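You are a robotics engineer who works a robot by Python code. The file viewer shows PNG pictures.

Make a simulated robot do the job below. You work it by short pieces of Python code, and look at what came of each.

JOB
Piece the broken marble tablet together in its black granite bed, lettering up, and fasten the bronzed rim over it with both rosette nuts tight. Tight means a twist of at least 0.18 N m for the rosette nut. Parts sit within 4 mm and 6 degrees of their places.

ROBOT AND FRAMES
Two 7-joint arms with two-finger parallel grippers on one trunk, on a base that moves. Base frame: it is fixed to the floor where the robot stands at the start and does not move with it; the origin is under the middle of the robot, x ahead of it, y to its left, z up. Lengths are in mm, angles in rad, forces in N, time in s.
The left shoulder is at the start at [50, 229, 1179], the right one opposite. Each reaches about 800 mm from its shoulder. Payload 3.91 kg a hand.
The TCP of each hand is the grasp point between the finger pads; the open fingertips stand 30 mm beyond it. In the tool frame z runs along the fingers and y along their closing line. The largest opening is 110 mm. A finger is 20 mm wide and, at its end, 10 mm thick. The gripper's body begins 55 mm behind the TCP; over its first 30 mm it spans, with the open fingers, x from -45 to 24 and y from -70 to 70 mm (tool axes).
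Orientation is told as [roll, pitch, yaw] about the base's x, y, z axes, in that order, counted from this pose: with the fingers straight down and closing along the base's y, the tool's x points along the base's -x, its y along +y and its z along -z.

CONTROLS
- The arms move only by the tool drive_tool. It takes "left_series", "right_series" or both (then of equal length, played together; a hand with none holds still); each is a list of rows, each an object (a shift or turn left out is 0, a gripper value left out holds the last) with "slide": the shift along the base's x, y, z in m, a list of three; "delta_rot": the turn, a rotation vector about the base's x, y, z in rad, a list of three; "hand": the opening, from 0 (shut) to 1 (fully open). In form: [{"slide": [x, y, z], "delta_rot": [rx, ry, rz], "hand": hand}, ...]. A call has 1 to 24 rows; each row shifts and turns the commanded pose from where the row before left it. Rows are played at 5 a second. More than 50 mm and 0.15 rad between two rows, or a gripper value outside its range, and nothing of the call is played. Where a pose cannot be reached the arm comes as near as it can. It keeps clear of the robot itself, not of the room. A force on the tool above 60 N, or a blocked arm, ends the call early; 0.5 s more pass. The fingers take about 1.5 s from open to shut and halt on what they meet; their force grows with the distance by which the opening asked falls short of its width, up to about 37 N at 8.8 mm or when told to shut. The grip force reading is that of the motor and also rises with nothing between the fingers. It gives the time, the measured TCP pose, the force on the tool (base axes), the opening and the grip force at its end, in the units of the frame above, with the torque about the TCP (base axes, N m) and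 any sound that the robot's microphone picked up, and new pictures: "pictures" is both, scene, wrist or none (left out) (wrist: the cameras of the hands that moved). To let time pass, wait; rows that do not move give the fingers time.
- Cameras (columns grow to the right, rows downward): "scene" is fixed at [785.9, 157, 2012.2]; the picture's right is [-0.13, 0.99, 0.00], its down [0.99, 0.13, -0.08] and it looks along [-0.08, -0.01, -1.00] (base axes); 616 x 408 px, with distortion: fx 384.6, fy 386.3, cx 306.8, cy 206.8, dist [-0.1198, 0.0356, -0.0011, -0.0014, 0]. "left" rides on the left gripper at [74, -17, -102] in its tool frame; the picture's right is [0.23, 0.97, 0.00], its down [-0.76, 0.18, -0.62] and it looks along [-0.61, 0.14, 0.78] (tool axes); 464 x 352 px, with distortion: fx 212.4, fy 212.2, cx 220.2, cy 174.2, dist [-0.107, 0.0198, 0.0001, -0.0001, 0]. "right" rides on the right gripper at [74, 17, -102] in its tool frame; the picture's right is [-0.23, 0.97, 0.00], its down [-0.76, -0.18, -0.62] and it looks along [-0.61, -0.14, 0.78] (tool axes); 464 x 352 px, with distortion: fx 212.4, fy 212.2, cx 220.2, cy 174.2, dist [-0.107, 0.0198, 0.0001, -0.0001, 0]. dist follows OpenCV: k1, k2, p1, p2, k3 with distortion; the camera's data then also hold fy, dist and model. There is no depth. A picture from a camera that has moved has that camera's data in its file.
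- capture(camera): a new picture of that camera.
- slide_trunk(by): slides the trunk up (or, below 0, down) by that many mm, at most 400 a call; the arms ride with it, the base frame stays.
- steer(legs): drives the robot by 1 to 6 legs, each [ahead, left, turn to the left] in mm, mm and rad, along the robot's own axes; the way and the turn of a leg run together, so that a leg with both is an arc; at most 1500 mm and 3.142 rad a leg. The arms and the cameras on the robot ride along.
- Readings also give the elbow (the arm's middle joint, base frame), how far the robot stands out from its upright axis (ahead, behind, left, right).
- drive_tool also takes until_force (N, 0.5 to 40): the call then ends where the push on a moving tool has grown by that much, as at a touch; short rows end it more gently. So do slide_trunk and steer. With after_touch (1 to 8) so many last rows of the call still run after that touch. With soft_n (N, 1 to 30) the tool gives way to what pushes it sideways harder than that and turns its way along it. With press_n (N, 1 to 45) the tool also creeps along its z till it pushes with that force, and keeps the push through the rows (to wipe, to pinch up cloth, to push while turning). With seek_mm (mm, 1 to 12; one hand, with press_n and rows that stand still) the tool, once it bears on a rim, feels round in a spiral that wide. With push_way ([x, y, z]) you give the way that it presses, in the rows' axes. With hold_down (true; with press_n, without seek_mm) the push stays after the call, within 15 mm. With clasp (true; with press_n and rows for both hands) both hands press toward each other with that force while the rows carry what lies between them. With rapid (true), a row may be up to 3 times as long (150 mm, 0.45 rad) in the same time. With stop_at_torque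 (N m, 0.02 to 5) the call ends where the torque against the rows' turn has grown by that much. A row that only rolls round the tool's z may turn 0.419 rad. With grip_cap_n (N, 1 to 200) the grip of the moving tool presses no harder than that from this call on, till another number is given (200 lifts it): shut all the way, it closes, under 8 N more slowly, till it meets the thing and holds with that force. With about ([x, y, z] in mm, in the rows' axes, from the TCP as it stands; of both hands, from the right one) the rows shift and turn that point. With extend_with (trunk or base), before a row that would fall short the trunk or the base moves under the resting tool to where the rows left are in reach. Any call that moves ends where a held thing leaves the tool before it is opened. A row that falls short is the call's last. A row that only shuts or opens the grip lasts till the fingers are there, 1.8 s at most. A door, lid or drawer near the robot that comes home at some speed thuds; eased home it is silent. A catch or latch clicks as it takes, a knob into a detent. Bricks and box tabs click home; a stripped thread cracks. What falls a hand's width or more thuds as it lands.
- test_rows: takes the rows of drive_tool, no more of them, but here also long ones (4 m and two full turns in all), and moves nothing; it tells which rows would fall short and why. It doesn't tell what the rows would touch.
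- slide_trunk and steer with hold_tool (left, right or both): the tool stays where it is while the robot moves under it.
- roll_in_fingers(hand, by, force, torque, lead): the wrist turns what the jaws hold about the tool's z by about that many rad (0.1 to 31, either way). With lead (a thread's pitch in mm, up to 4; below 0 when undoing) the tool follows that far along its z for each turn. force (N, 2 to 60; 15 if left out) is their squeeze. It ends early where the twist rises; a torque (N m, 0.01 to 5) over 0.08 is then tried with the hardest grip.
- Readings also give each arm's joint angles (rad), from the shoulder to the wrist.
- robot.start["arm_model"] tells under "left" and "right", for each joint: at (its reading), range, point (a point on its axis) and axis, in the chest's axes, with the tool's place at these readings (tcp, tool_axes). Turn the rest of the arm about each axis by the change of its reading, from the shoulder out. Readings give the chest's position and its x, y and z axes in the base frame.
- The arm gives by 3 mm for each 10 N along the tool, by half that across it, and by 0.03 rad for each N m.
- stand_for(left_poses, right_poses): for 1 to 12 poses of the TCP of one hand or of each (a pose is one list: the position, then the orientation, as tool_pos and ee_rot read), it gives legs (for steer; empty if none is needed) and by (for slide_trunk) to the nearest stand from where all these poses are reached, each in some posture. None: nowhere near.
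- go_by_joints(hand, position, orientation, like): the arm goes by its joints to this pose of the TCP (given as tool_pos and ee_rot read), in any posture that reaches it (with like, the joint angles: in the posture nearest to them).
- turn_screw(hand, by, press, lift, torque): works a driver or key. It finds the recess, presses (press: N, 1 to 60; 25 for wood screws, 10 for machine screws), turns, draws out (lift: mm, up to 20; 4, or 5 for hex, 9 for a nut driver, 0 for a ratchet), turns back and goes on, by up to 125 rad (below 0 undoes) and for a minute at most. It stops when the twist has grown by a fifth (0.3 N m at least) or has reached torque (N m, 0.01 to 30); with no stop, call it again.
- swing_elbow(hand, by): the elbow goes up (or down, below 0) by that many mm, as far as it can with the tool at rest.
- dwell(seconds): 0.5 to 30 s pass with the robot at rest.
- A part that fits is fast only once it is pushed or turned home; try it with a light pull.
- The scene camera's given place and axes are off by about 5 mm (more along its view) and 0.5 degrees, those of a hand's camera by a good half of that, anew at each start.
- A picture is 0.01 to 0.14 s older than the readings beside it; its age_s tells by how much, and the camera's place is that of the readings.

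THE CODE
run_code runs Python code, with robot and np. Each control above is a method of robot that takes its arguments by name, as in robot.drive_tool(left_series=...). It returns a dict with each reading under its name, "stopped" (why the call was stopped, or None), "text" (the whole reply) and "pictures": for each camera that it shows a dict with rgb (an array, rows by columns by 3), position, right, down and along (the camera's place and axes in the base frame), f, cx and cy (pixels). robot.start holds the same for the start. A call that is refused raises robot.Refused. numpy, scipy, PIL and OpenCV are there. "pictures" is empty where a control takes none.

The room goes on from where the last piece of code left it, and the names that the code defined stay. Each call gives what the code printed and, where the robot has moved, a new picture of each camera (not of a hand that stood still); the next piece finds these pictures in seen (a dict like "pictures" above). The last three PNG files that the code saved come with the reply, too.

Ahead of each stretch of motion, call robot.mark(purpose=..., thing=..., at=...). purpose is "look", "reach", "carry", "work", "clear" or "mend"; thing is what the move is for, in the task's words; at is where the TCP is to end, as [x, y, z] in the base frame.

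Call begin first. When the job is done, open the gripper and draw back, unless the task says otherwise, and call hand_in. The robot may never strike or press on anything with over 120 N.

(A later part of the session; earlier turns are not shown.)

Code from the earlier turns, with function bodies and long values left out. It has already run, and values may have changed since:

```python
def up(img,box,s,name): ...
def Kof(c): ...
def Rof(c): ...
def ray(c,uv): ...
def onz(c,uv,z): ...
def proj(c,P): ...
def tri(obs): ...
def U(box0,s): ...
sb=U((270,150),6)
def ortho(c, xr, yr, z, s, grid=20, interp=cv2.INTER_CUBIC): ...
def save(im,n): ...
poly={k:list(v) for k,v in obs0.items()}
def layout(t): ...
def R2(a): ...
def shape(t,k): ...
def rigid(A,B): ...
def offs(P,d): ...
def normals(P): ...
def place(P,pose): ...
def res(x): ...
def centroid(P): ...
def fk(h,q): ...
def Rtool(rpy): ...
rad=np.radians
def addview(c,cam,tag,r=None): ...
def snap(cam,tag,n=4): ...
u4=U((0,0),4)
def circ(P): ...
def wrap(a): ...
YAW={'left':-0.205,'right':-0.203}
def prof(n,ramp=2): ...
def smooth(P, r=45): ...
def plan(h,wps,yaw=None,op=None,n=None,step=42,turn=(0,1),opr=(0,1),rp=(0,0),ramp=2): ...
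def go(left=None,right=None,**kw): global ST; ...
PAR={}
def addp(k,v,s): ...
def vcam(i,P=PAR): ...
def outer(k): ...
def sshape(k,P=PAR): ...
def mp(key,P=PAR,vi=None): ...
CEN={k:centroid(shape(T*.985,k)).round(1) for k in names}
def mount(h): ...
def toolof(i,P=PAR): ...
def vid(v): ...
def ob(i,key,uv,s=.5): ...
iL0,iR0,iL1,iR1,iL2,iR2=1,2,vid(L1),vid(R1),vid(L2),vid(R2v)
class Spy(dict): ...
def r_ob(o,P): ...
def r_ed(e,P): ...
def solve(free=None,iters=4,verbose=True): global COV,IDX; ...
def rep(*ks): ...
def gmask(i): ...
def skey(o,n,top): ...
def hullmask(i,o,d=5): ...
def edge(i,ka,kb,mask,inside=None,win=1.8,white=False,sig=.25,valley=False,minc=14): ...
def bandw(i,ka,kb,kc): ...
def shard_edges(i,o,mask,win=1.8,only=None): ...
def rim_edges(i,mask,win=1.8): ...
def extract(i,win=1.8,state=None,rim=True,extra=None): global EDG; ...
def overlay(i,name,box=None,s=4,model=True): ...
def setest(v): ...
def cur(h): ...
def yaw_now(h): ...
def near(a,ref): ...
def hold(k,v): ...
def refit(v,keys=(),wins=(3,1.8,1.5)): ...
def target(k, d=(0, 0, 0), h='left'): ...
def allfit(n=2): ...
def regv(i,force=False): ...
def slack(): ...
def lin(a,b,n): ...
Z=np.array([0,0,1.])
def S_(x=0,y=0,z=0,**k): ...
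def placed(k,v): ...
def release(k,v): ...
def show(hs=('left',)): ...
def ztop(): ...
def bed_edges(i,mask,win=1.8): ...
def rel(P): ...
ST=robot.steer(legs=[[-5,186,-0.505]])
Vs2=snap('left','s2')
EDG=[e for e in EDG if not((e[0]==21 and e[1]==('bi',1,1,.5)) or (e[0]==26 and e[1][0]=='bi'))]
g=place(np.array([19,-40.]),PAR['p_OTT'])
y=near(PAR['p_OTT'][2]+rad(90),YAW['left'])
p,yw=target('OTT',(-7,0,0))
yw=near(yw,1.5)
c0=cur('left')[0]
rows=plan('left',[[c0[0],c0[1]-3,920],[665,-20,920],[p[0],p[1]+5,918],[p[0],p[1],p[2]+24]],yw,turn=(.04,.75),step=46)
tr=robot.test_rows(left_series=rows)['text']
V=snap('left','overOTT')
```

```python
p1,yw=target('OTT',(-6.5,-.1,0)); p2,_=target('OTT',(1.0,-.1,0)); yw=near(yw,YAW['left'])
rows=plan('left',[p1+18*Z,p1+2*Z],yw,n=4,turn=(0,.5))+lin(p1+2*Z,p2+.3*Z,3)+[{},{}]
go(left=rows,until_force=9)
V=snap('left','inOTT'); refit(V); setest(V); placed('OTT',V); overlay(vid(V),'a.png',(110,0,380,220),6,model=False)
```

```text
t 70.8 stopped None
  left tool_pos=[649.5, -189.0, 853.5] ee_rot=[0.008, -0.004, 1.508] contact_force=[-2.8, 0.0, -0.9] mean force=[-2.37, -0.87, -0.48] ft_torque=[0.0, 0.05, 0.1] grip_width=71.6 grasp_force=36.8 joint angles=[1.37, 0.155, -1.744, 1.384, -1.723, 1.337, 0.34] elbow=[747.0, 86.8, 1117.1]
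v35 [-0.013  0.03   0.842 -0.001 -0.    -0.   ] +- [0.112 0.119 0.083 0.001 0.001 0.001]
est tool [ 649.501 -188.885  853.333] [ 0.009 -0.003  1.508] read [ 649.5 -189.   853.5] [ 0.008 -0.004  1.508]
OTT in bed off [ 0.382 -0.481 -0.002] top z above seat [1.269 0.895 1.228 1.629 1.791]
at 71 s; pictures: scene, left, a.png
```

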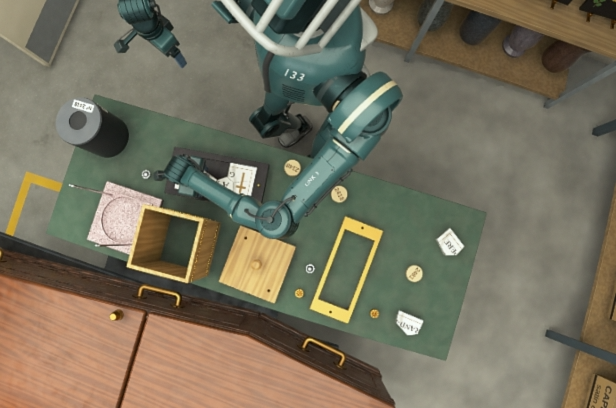

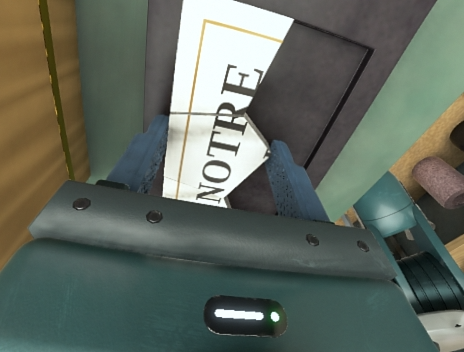

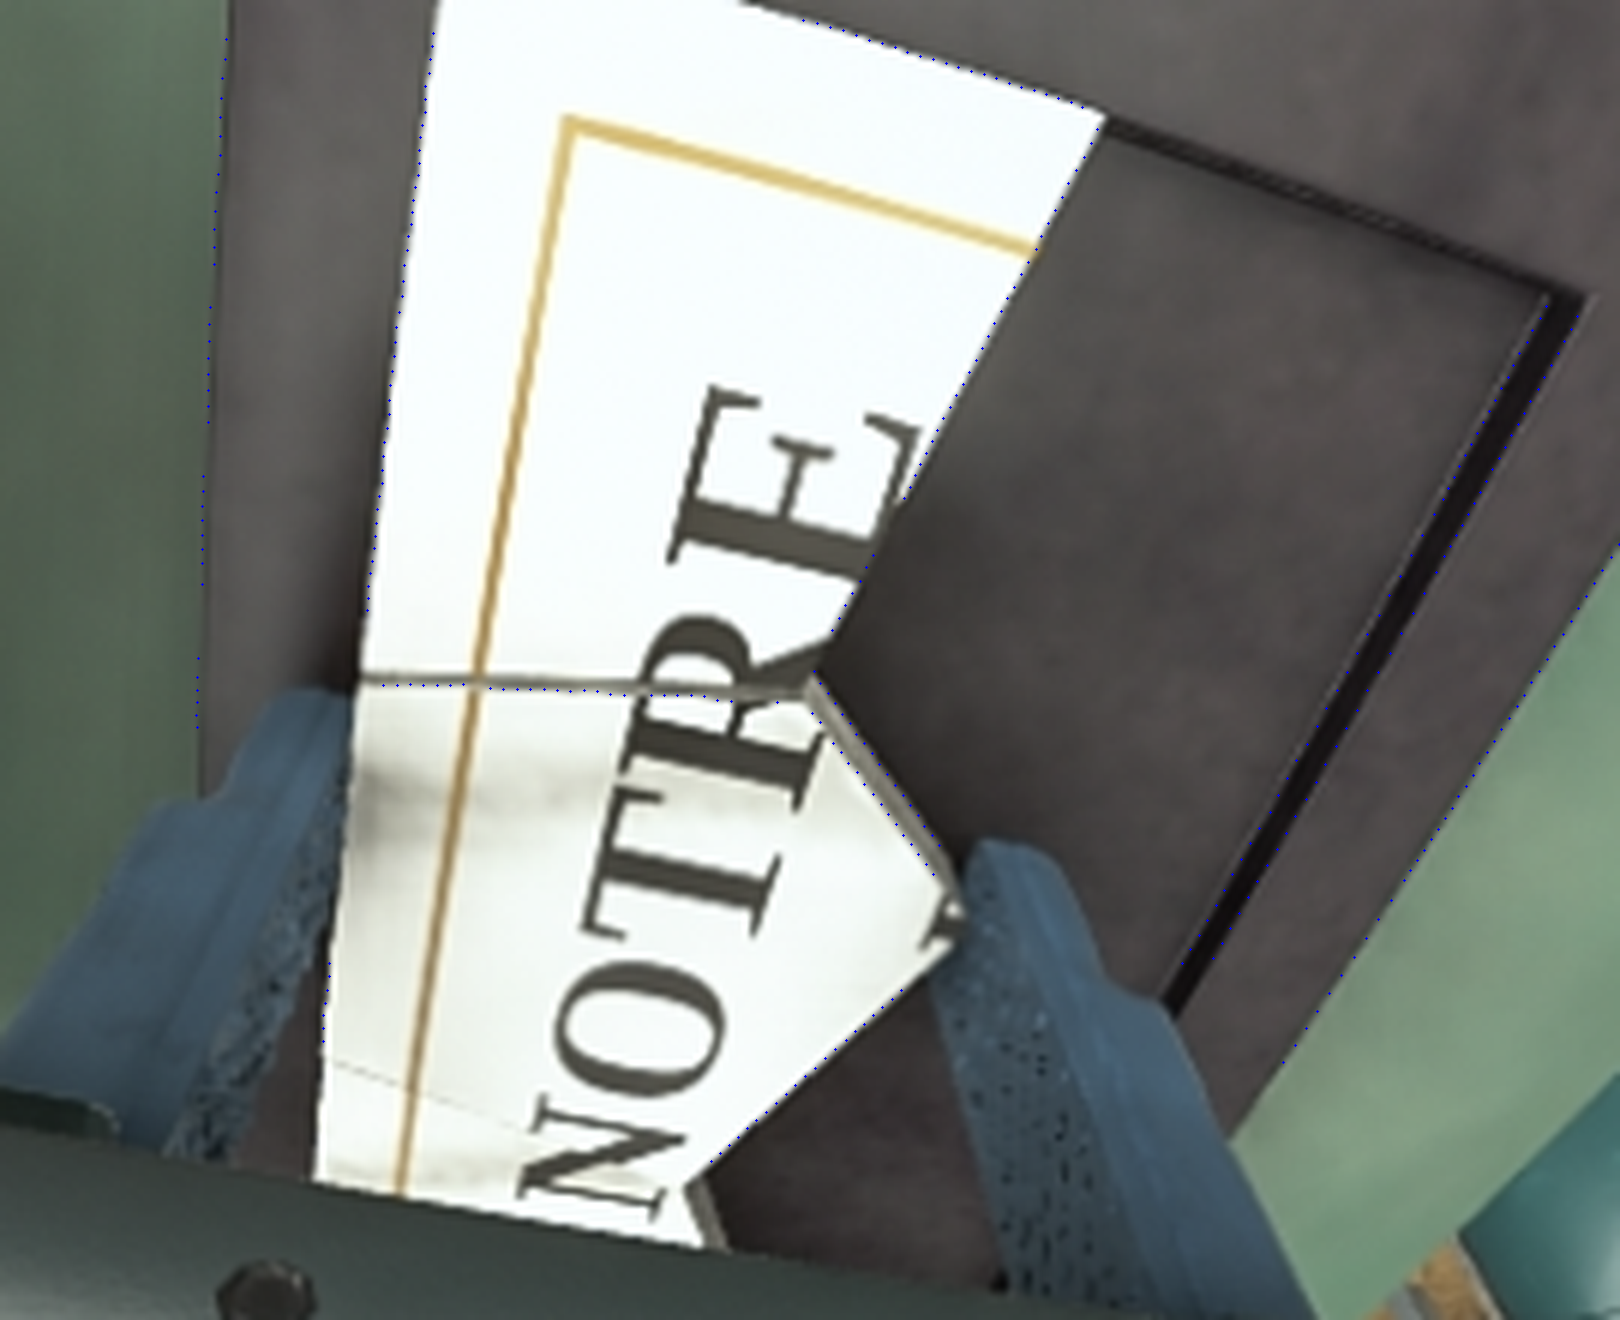

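```python
release('OTT',V)
go(left=[S_(-.3,.1,-1.1),{},{'hand':82/110}])
V=snap('left','relOTT'); refit(V,['b_OTT']); setest(V); overlay(vid(V),'a.png',model=False); c0=cur('left')[0]
g=place(np.array([-33,-82.6]),PAR['p_ERE']); y=near(PAR['p_ERE'][2]+rad(184),2.4); print(g,y)
robot.mark(purpose='reach',thing='marble shard with PERE',at=[float(g[0]),float(g[1]),836.])
rows=plan('left',[[c0[0],c0[1],920],[665,-30,922],[790,260,922],[g[0]+3,g[1]-15,918],[*g,875]],y,op=98,opr=(.3,1),turn=(.3,.95),step=47); tr=robot.test_rows(left_series=rows)['text']; print(len(rows),tr); assert tr.startswith('every')
go(left=(rows+[{}])[:24])
V=snap('left','hovERE'); refit(V,['p_ERE']); solve(iters=3); extract(vid(V),1.6); solve(iters=2); setest(V); overlay(vid(V),'b.png'); rep('T','gap','b_OTT')
```

```text
OTT in bed off [ 0.382 -0.481 -0.002] top z above seat [1.269 0.895 1.228 1.629 1.791]
t 71.8 stopped None
  left tool_pos=[650.0, -188.3, 852.7] ee_rot=[0.006, -0.004, 1.508] contact_force=[-0.2, 0.0, 0.7] mean force=[-0.8, -0.33, -0.22] ft_torque=[-0.01, 0.0, -0.02] grip_width=81.5 grasp_force=0.1 joint angles=[1.368, 0.154, -1.745, 1.379, -1.724, 1.335, 0.337] elbow=[747.0, 84.5, 1116.6]
v36 [-1.587 -0.21   0.446 -0.001 -0.    -0.002] +- [0.11  0.126 0.09  0.001 0.001 0.001]
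b_OTT [ 0.477 -0.351 -0.003] +- [0.095 0.138 0.005]
est tool [ 651.172 -189.194  852.574] [ 0.005 -0.004  1.507] read [ 650.  -188.3  852.7] [ 0.006 -0.004  1.508]
[732.609 613.107] 2.4297874163178568
22 every row is in reach
t 76.8 stopped None
  left tool_pos=[731.8, 613.8, 874.7] ee_rot=[-0.001, 0.006, 2.433] contact_force=[0.1, -0.5, 0.3] mean force=None ft_torque=[0.01, -0.04, 0.0] grip_width=97.7 grasp_force=0.0 joint angles=[1.424, 2.443, -1.96, 1.679, -1.496, 1.077, -0.805] elbow=[468.3, 569.2, 1204.0]
v37 [-0.348  0.364 -0.507  0.    -0.    -0.001] +- [0.241 0.206 0.301 0.001 0.001 0.001]
p_ERE [813.993 648.728  -0.778] +- [0.253 0.407 0.004]
rms 0.57 654
  out 24 ('s', 'G', 'V2', 1)  [-3.  -1.9]
  out 22 ('bi', 1, 1, 0.5) ('bi', 1, -1, 0.5) [2.7 2.6 2.5]
  out 26 ('h', 'G', 'V2', 1, 'h_G') ('h', 'G', 'B1', 1, 'h_G') [3.6 0.5]
rms 0.57 654
  out 24 ('s', 'G', 'V2', 1)  [-3.  -1.9]
  out 22 ('bi', 1, 1, 0.5) ('bi', 1, -1, 0.5) [2.7 2.6 2.5]
  out 26 ('h', 'G', 'V2', 1, 'h_G') ('h', 'G', 'B1', 1, 'h_G') [3.6 0.4]
est tool [731.845 613.927 874.629] [-0.001  0.006  2.433] read [731.8 613.8 874.7] [-0.001  0.006  2.433]
T [240.027 110.096  67.904  -4.123 -55.859  36.495 -47.369 -14.639  -0.154   3.934  57.478 -10.51   35.847   4.981   7.274 -17.83  -42.322   9.99  -64.343] +- [0.509 0.205 0.199 0.115 0.199 0.166 0.21  0.092 0.088 0.077 0.192 0.078 0.154 0.071 0.105 0.115 0.17  0.094 0.191]
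gap [0.51] +- [0.095]
b_OTT [ 0.428 -0.425 -0.003] +- [0.14  0.228 0.005]
at 77 s; pictures: scene, left, a.png, b.png
```

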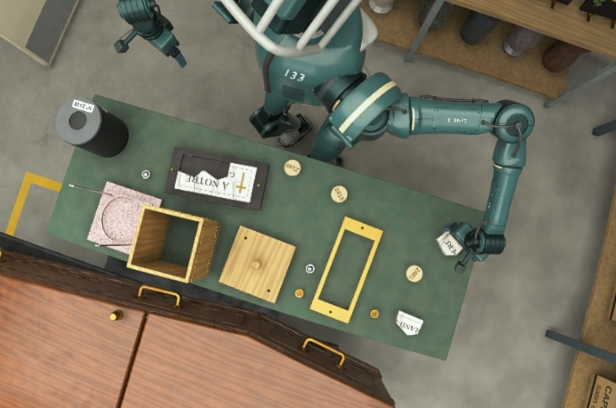

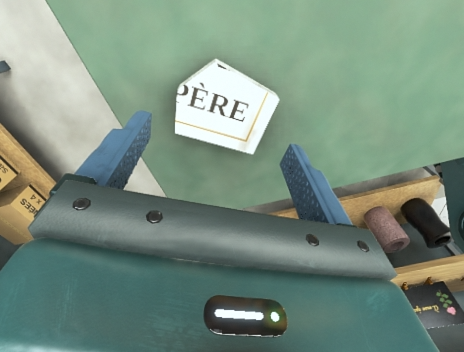

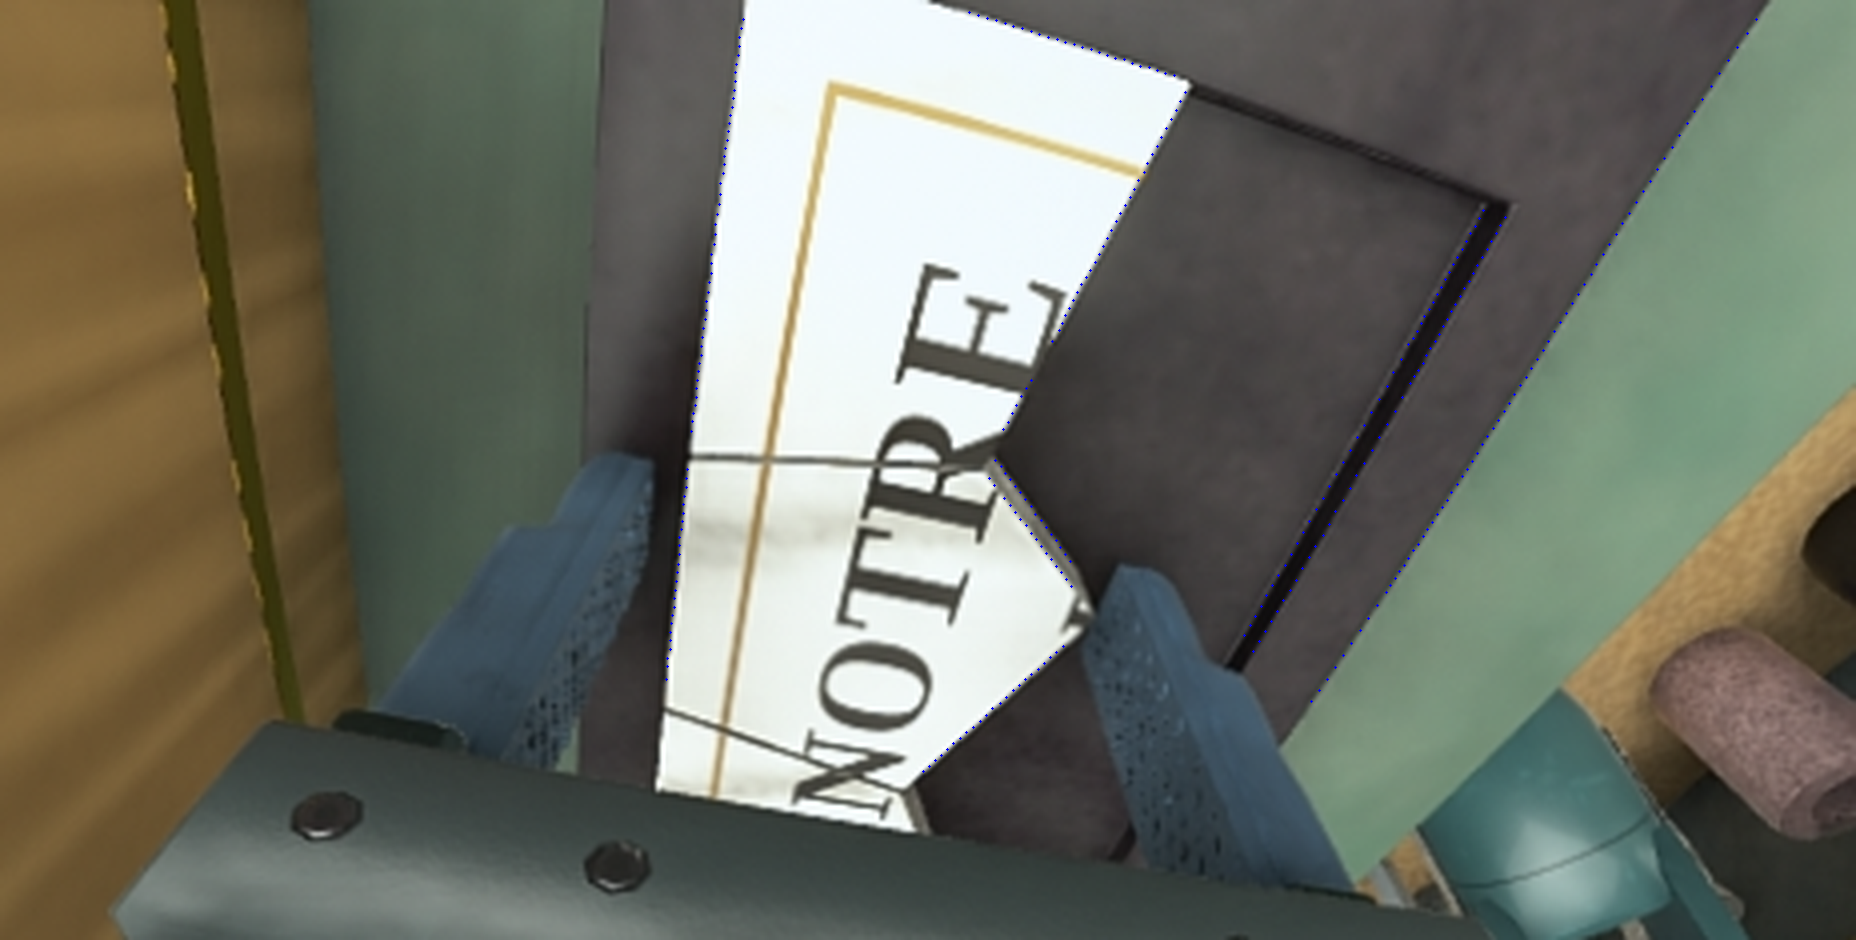

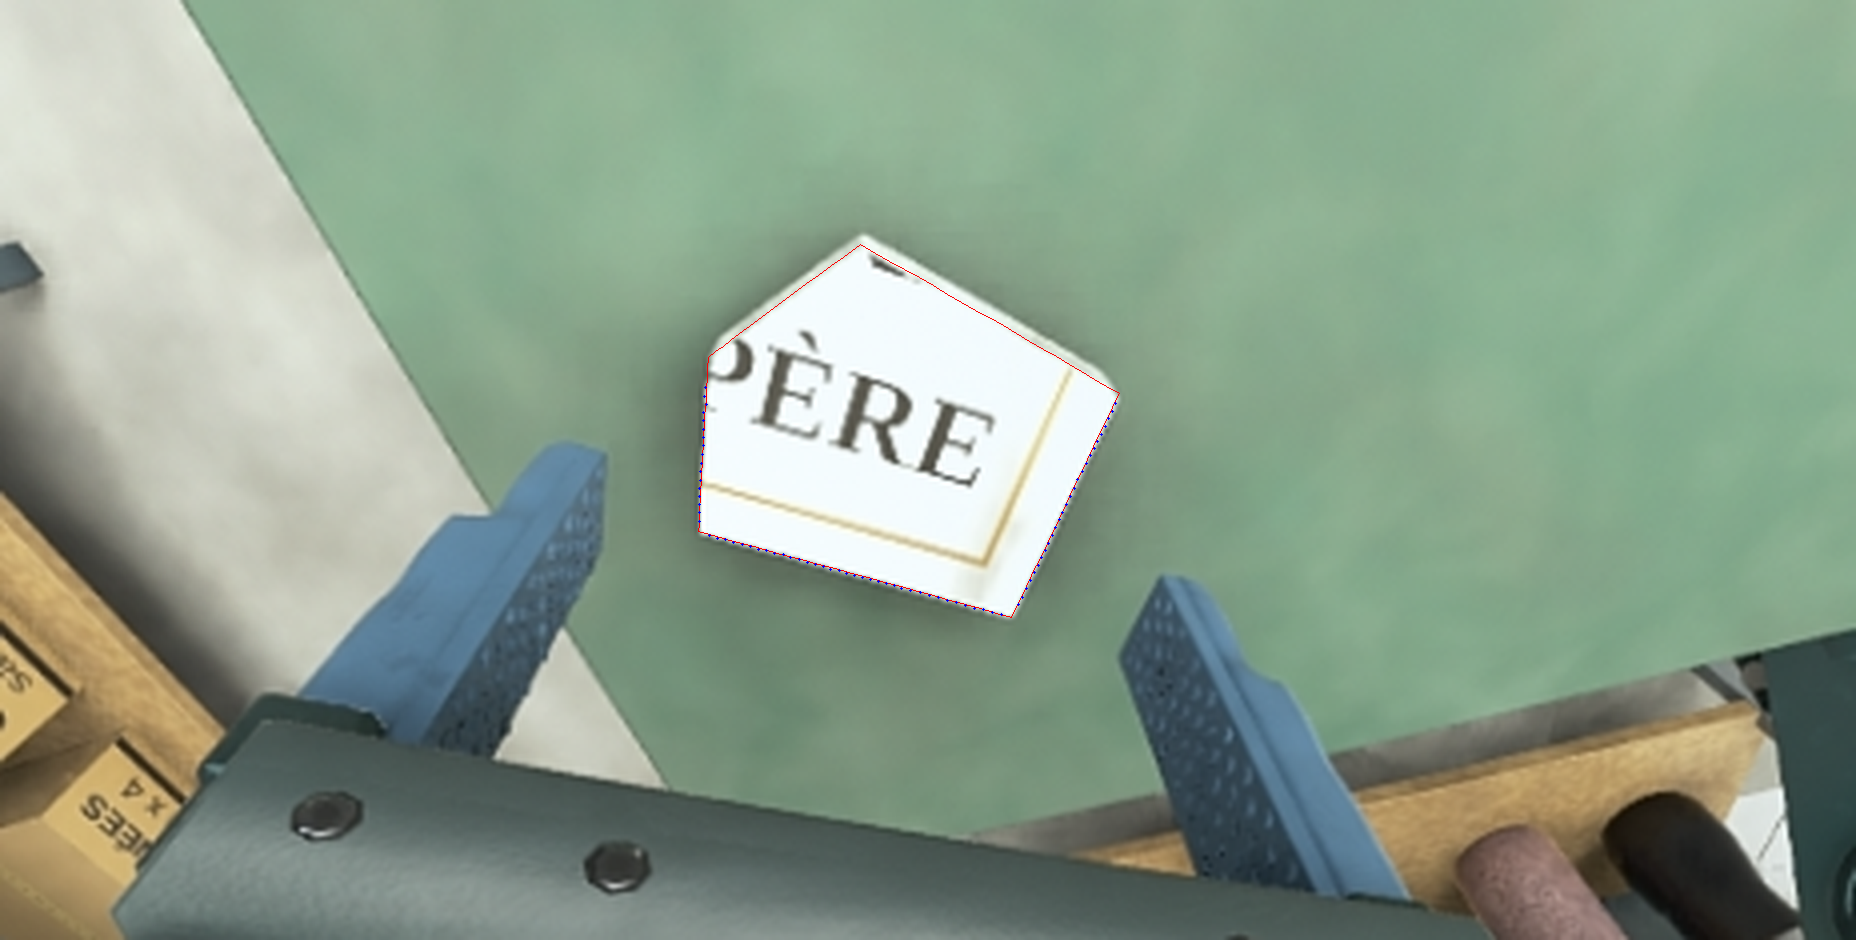

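```python
EDG=[e for e in EDG if not((e[0]==22 and e[1]==('bi',1,1,.5)) or (e[1][:3]==('h','G','V2') and e[2][2]=='B1'))]
g=place(np.array([-33,-82.3]),PAR['p_ERE']); y=near(PAR['p_ERE'][2]+rad(184),YAW['left'])
go(left=plan('left',[[*g,855],[*g,ztop()+22.3]],y,step=20)+[{}]+[{'hand':0}])
V=snap('left','gripERE'); hold('ERE',V); setest(V); overlay(vid(V),'a.png')
assert 72<ST['left_grip_width']<78
p,yw=target('ERE',(-2.5,-.5,0)); yw=near(yw,3.1); print(p,yw); c0=cur('left')[0]
robot.mark(purpose='carry',thing='marble shard with PERE',at=[float(x) for x in p])
rows=plan('left',[[c0[0],c0[1]-3,918],[780,260,920],[625,-30,920],[p[0],p[1]+5,918],[p[0],p[1],p[2]+24]],yw,turn=(.04,.9),step=48); tr=robot.test_rows(left_series=rows)['text']; print(len(rows),tr)
assert tr.startswith('every')
go(left=(rows+[{},{}])[:24])
V=snap('left','overERE'); refit(V); solve(iters=3); setest(V); placed('ERE',V); overlay(vid(V),'b.png'); rep('b_A','b_RE','b_G','b_OTT','bi')
```

```text
t 78.8 stopped None
  left tool_pos=[733.8, 614.2, 836.6] ee_rot=[-0.003, -0.004, 2.432] contact_force=[0.1, 0.1, -0.2] mean force=[-0.08, -0.2, -0.04] ft_torque=[-0.03, 0.02, 0.02] grip_width=75.8 grasp_force=36.9 joint angles=[1.422, 2.363, -2.093, 1.625, -1.485, 0.942, -0.792] elbow=[493.0, 572.3, 1200.0]
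v38 [0.112 0.219 0.011 0.    0.001 0.001] +- [0.4   0.4   0.4   0.001 0.001 0.001]
h_ERE [ -5.701   0.087   3.07  -22.583  -0.003  -0.007] +- [0.101 0.086 0.003 0.181 0.003 0.004]
est tool [734.008 614.31  836.504] [-0.004 -0.005  2.432] read [733.8 614.2 836.6] [-0.003 -0.004  2.432]
[ 592.561 -228.207  852.533] 3.156973067014946
23 every row is in reach
t 83.8 stopped None
  left tool_pos=[589.4, -230.1, 877.7] ee_rot=[0.008, 0.004, -3.128] contact_force=[-0.2, 0.2, -1.8] mean force=None ft_torque=[0.01, -0.02, -0.04] grip_width=75.8 grasp_force=36.6 joint angles=[1.265, -0.026, -1.543, 1.292, -1.881, 1.515, 2.047] elbow=[705.0, 50.8, 1087.6]
v39 [-0.134  0.937  0.493  0.001 -0.001  0.001] +- [0.136 0.122 0.095 0.001 0.001 0.   ]
rms 0.56 676
  out 39 ('b', 'G', 'V2', 0, 'b_G') ('b', 'G', 'B1', 0, 'b_G') [-4.  -3.  -1.9 -0.8]
est tool [ 589.949 -229.932  877.367] [ 0.008  0.004 -3.128] read [ 589.4 -230.1  877.7] [ 0.008  0.004 -3.128]
ERE in bed off [-5.004 -2.519 -0.002] top z above seat [24.115 24.597 25.206 25.616 24.836]
b_A [0.77  0.305 0.003] +- [0.112 0.149 0.003]
b_RE [ 0.332 -0.509 -0.001] +- [0.108 0.251 0.001]
b_G [0.592 0.792 0.007] +- [0.137 0.235 0.003]
b_OTT [ 0.545 -0.306 -0.004] +- [0.116 0.162 0.004]
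bi [111.026 241.453] +- [0.076 0.171]
at 84 s; pictures: scene, left, a.png, b.png
```

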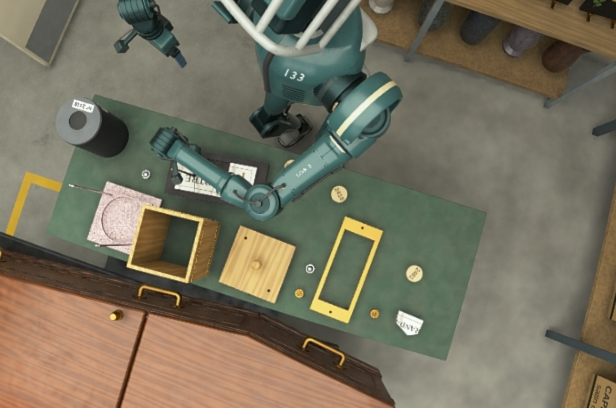

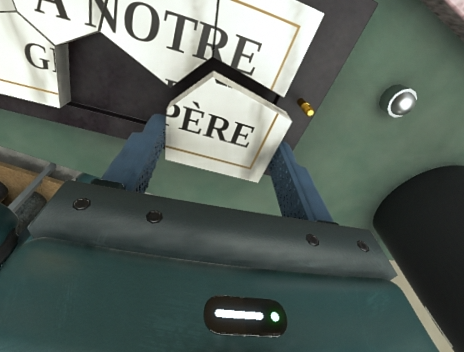

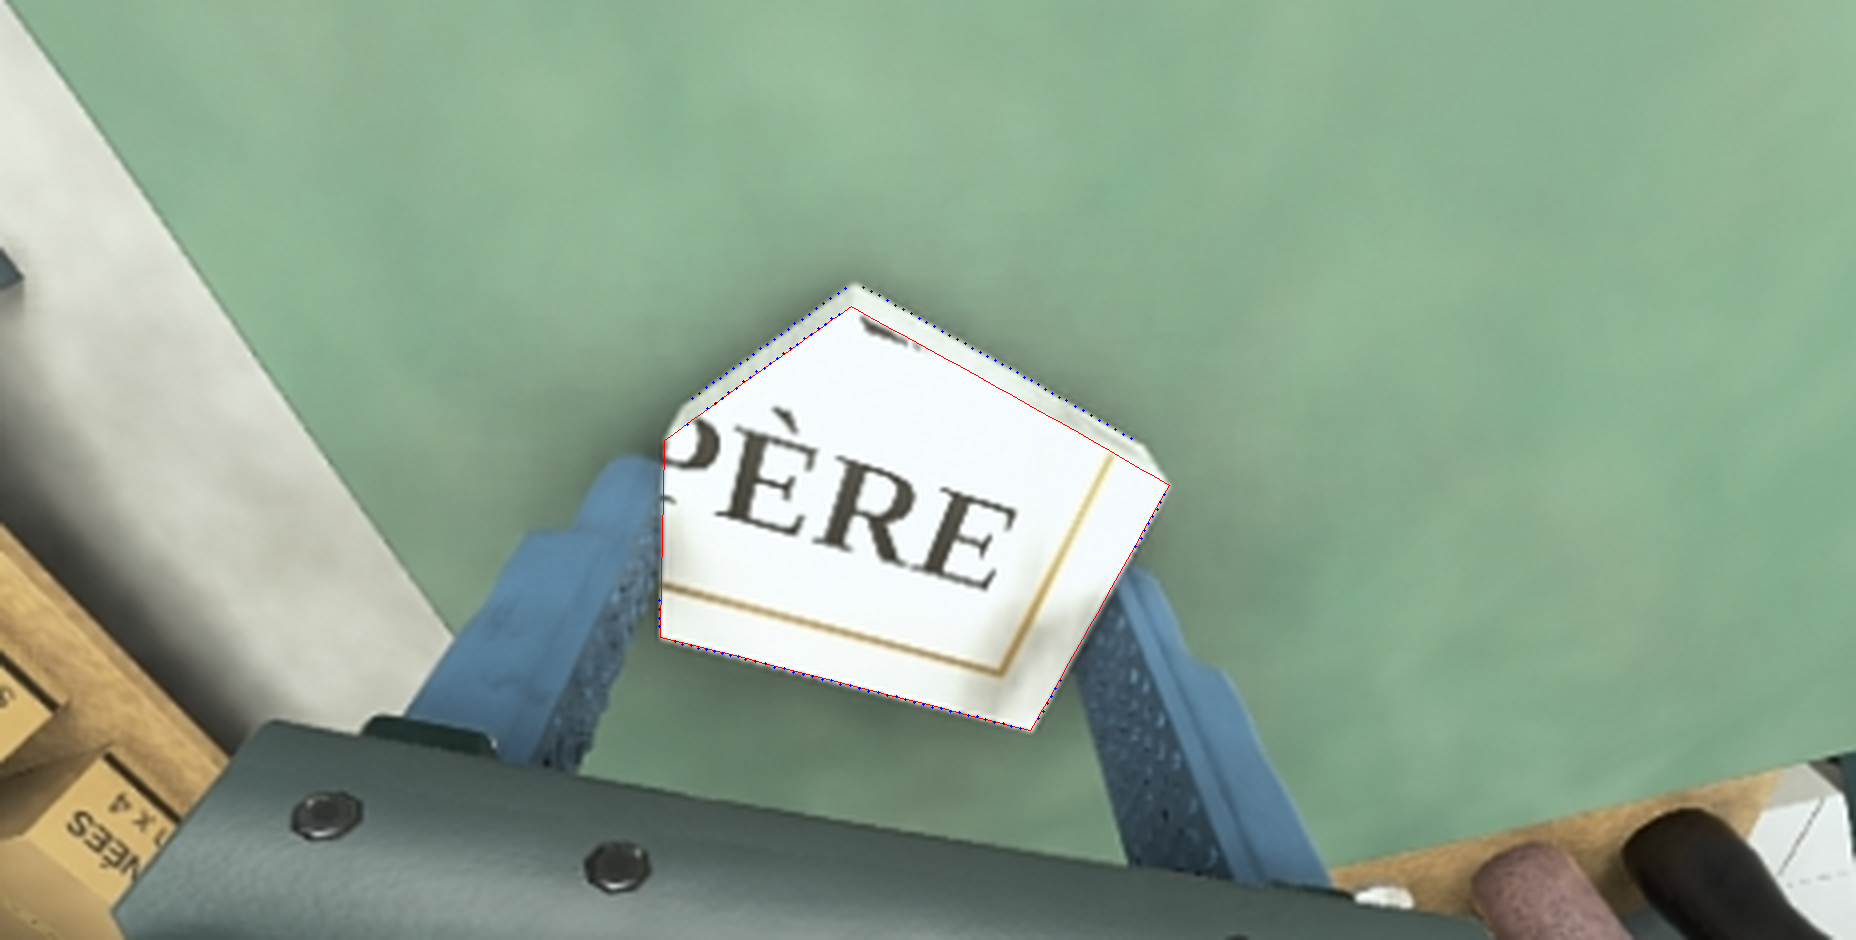

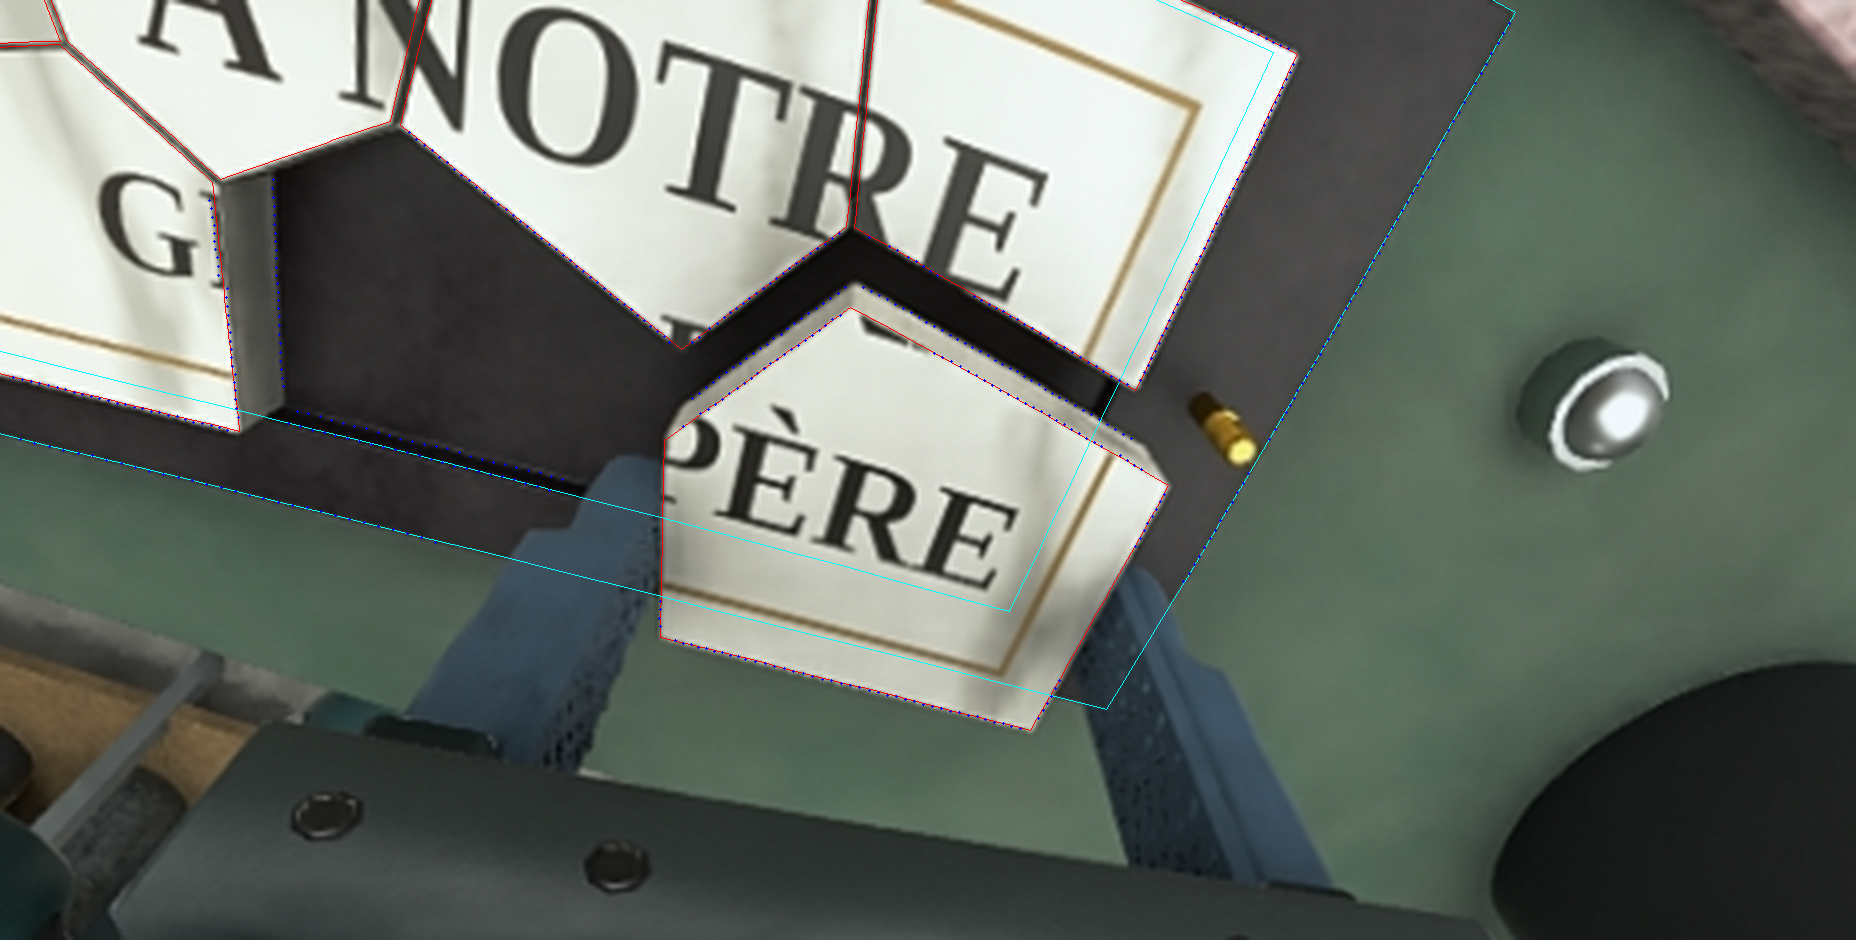

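```python
ob(vid(V),('st',-1),u4(1239,452),.4)
pa,yw=target('ERE',(-2,-.8,0)); pb,_=target('ERE',(.7,0,0)); yw=near(yw,YAW['left'])
rows=plan('left',[pa+11*Z],yw,n=3,rp=(-.001,-.004))+lin(pa+11*Z,pb+7.5*Z,1)+[{}]
go(left=rows,until_force=9)
V=snap('left','midERE'); refit(V); setest(V); q=placed('ERE',V)
assert ST['stopped'] is None and abs(q[0]-.5)<1.1 and abs(q[1])<1.1
pb,_=target('ERE',(.6,0,0)); pc,_=target('ERE',(.3,-.8,0)); c0=cur('left')[0]
rows=lin(c0,np.r_[pb[:2],c0[2]-1.2],1)+lin(np.r_[pb[:2],c0[2]-1.2],pb+2*Z,2)+lin(pb+2*Z,pc-.3*Z,1)+[{},{}]
go(left=rows,until_force=9)
V=snap('left','inERE'); refit(V); setest(V); placed('ERE',V); overlay(vid(V),'a.png',(0,0,360,200),5,model=False)
```

```text
t 85.0 stopped None
  left tool_pos=[596.0, -226.7, 860.0] ee_rot=[-0.005, -0.004, -3.123] contact_force=[-1.0, -0.8, -1.6] mean force=None ft_torque=[-0.03, 0.01, -0.02] grip_width=75.8 grasp_force=37.1 joint angles=[1.239, -0.023, -1.559, 1.255, -1.885, 1.491, 2.018] elbow=[704.5, 53.0, 1078.4]
v40 [-0.245 -0.675 -0.177  0.    -0.003  0.   ] +- [0.129 0.112 0.075 0.001 0.001 0.   ]
est tool [ 596.515 -227.64   860.038] [-0.005 -0.004 -3.125] read [ 596.  -226.7  860. ] [-0.005 -0.004 -3.123]
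ERE in bed off [1.227 0.423 0.002] top z above seat [7.391 7.611 7.727 7.567 7.257]
t 86.6 stopped None
  left tool_pos=[595.2, -228.7, 852.2] ee_rot=[-0.005, -0.003, -3.123] contact_force=[0.7, 1.1, 0.5] mean force=[-0.53, 1.55, -0.03] ft_torque=[-0.03, -0.02, -0.01] grip_width=75.8 grasp_force=37.0 joint angles=[1.229, -0.03, -1.566, 1.239, -1.894, 1.478, 2.012] elbow=[702.3, 49.8, 1074.8]
v41 [-0.38   0.373  0.006  0.001 -0.001  0.001] +- [0.122 0.106 0.068 0.001 0.001 0.   ]
est tool [ 596.483 -228.419  852.46 ] [-0.006 -0.003 -3.125] read [ 595.2 -228.7  852.2] [-0.005 -0.003 -3.123]
ERE in bed off [ 1.26  -0.333  0.001] top z above seat [-0.173  0.09   0.208 -0.022 -0.385]
at 87 s; pictures: scene, left, a.png
```

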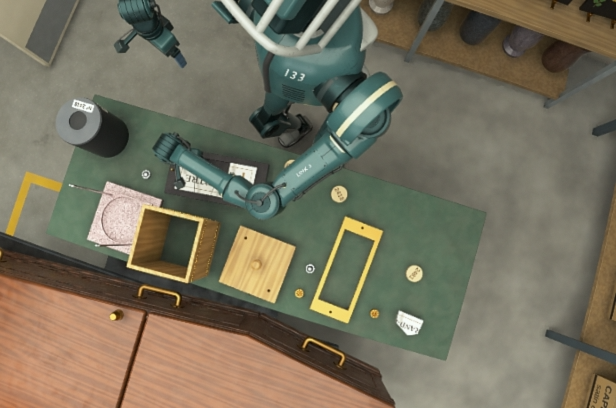

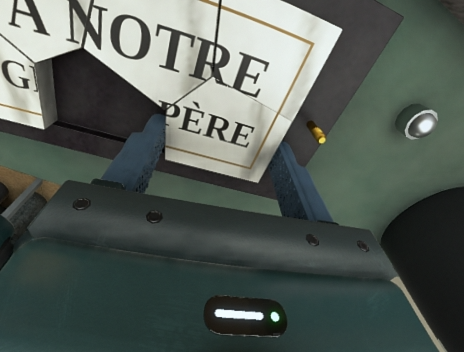

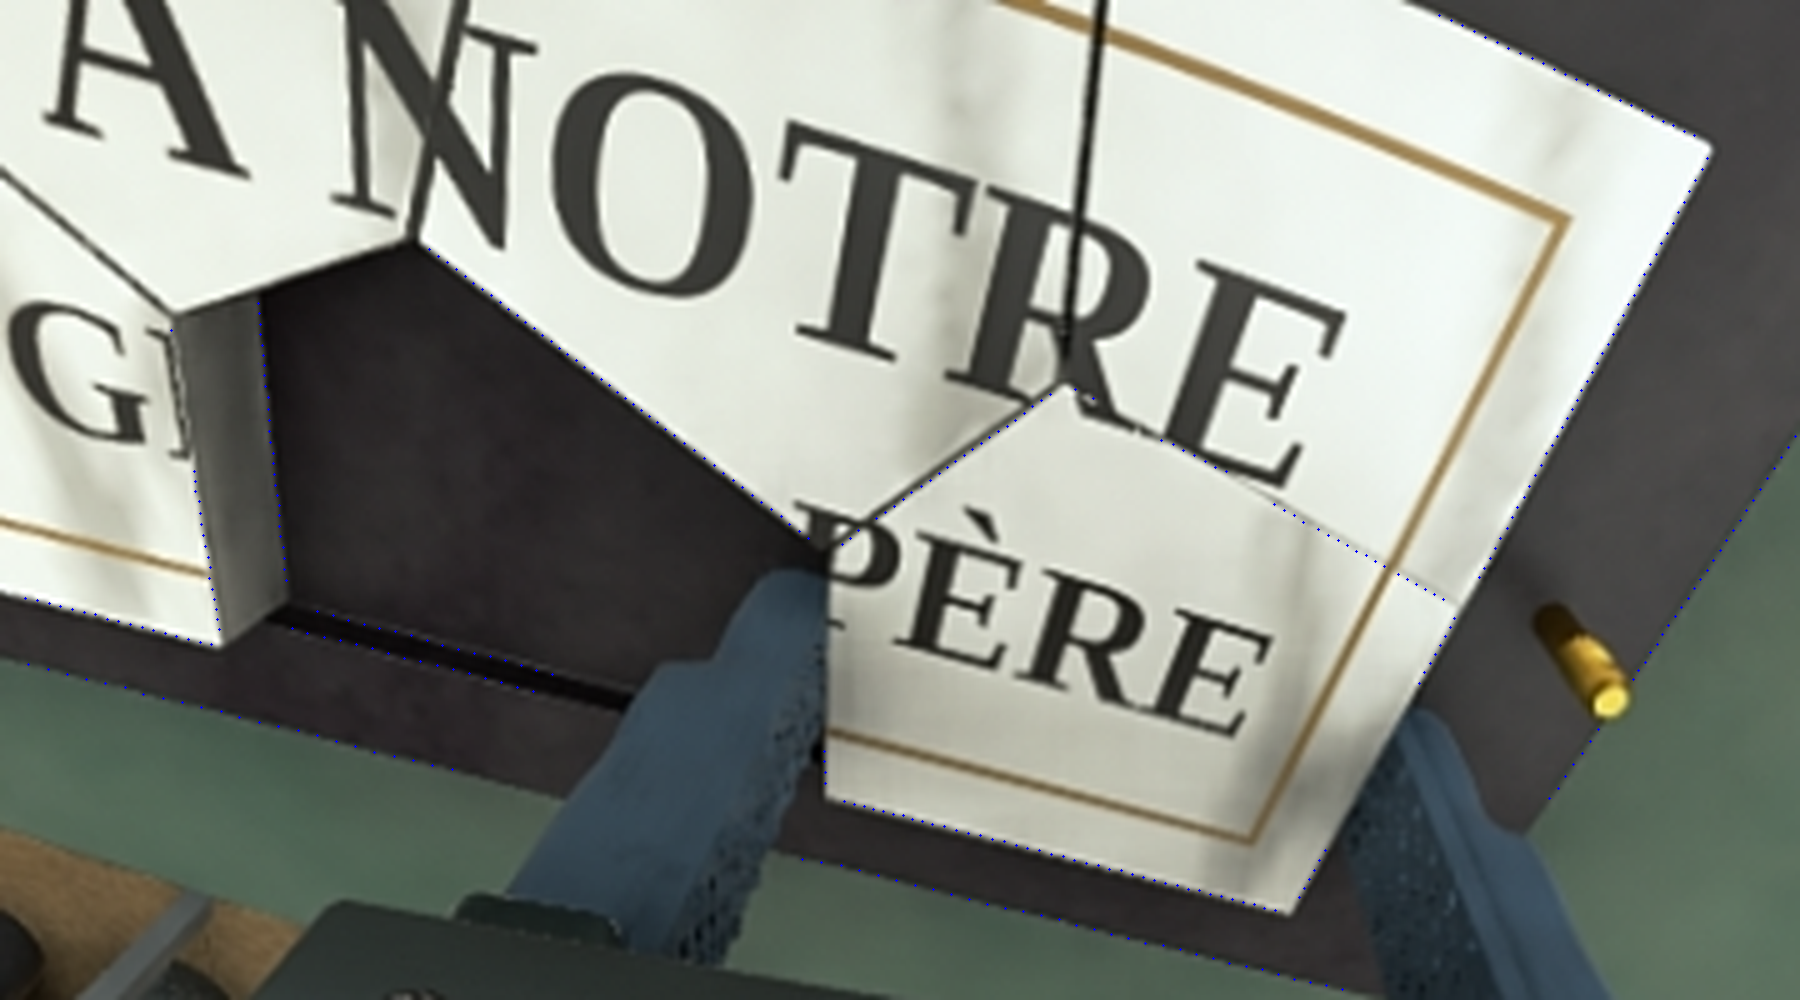

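```python
release('ERE',V)
robot.mark(purpose='clear',thing='marble shard with PERE',at=[596,-228,915])
go(left=[{'hand':85/110}])
V=snap('left','relERE'); refit(V,['b_ERE']); setest(V); c0=cur('left')[0]
g=place(np.array([-25.3,5.]),PAR['p_AND']); y=near(PAR['p_AND'][2]+rad(90),1.3); print(g,y)
robot.mark(purpose='reach',thing='marble shard with RAND',at=[float(g[0]),float(g[1]),840.])
rows=plan('left',[[c0[0],c0[1],918],[635,-40,922],[g[0]-8,g[1]-12,915],[*g,875]],y,turn=(.08,.98),step=49.5,ramp=1); tr=robot.test_rows(left_series=rows)['text']; print(len(rows),tr); assert tr.startswith('every')
go(left=(rows+[{}])[:24])
V=snap('left','hovAND'); refit(V,['p_AND']); solve(iters=3); extract(vid(V),1.6); solve(iters=2); setest(V); overlay(vid(V),'b.png'); rep('T','gap','b_ERE','fw','zt','th')
```

```text
ERE in bed off [ 1.26  -0.333  0.001] top z above seat [-0.173  0.09   0.208 -0.022 -0.385]
t 87.2 stopped None
  left tool_pos=[595.3, -228.9, 851.8] ee_rot=[-0.002, -0.005, -3.123] contact_force=[0.4, -0.5, 1.8] mean force=[-0.03, 0.58, 0.83] ft_torque=[-0.07, -0.01, -0.01] grip_width=84.9 grasp_force=0.0 joint angles=[1.229, -0.028, -1.567, 1.241, -1.895, 1.475, 2.012] elbow=[701.8, 50.1, 1074.3]
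v42 [ 0.191  0.105 -0.444  0.    -0.001  0.   ] +- [0.121 0.105 0.066 0.001 0.001 0.   ]
b_ERE [ 1.495 -0.254  0.003] +- [0.116 0.088 0.004]
est tool [ 596.56  -228.504  852.127] [-0.002 -0.003 -3.125] read [ 595.3 -228.9  851.8] [-0.002 -0.005 -3.123]
[1005.574  512.65 ] 1.2954983733403742
20 every row is in reach
t 91.7 stopped None
  left tool_pos=[1003.4, 512.4, 874.4] ee_rot=[-0.003, 0.001, 1.297] contact_force=[0.3, -0.6, -0.6] mean force=None ft_torque=[0.02, 0.0, -0.03] grip_width=84.9 grasp_force=0.0 joint angles=[1.133, 1.534, -1.632, 0.833, -1.23, 1.196, -1.901] elbow=[723.2, 479.7, 1163.6]
v43 [-0.014  1.235  0.161  0.001 -0.    -0.   ] +- [0.167 0.182 0.366 0.001 0.001 0.001]
p_AND [1028.563  500.961   -0.275] +- [0.03  0.065 0.001]
rms 0.57 726
  out 39 ('b', 'G', 'V2', 1, 'b_G') ('b', 'G', 'B1', 1, 'b_G') [ 4.8  2.9  1.  -0.8]
  out 40 ('b', 'G', 'V2', 1, 'b_G') ('b', 'G', 'B1', 1, 'b_G') [ 4.8  1.4 -0.7]
rms 0.58 726
  out 39 ('b', 'G', 'V2', 1, 'b_G') ('b', 'G', 'B1', 1, 'b_G') [ 5.2  3.2  1.2 -0.6]
  out 40 ('b', 'G', 'V2', 1, 'b_G') ('b', 'G', 'B1', 1, 'b_G') [ 5.1  1.5 -0.6]
est tool [1003.191  511.969  873.964] [-0.002 -0.     1.297] read [1003.4  512.4  874.4] [-0.003  0.001  1.297]
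T [240.105 110.064  67.872  -4.144 -55.882  36.486 -47.389 -14.634  -0.239   3.911  57.524 -10.554  35.708   4.956   7.241 -17.839 -42.359   9.943 -64.435] +- [0.44  0.189 0.176 0.111 0.181 0.154 0.141 0.092 0.066 0.076 0.169 0.079 0.134 0.068 0.095 0.089 0.146 0.075 0.168]
gap [0.515] +- [0.085]
b_ERE [ 1.548 -0.22   0.003] +- [0.152 0.221 0.004]
fw [ 9.07  30.064] +- [0.197 0.325]
zt [798.44] +- [0.254]
th [15.554] +- [0.052]
at 92 s; pictures: scene, left, b.png
```

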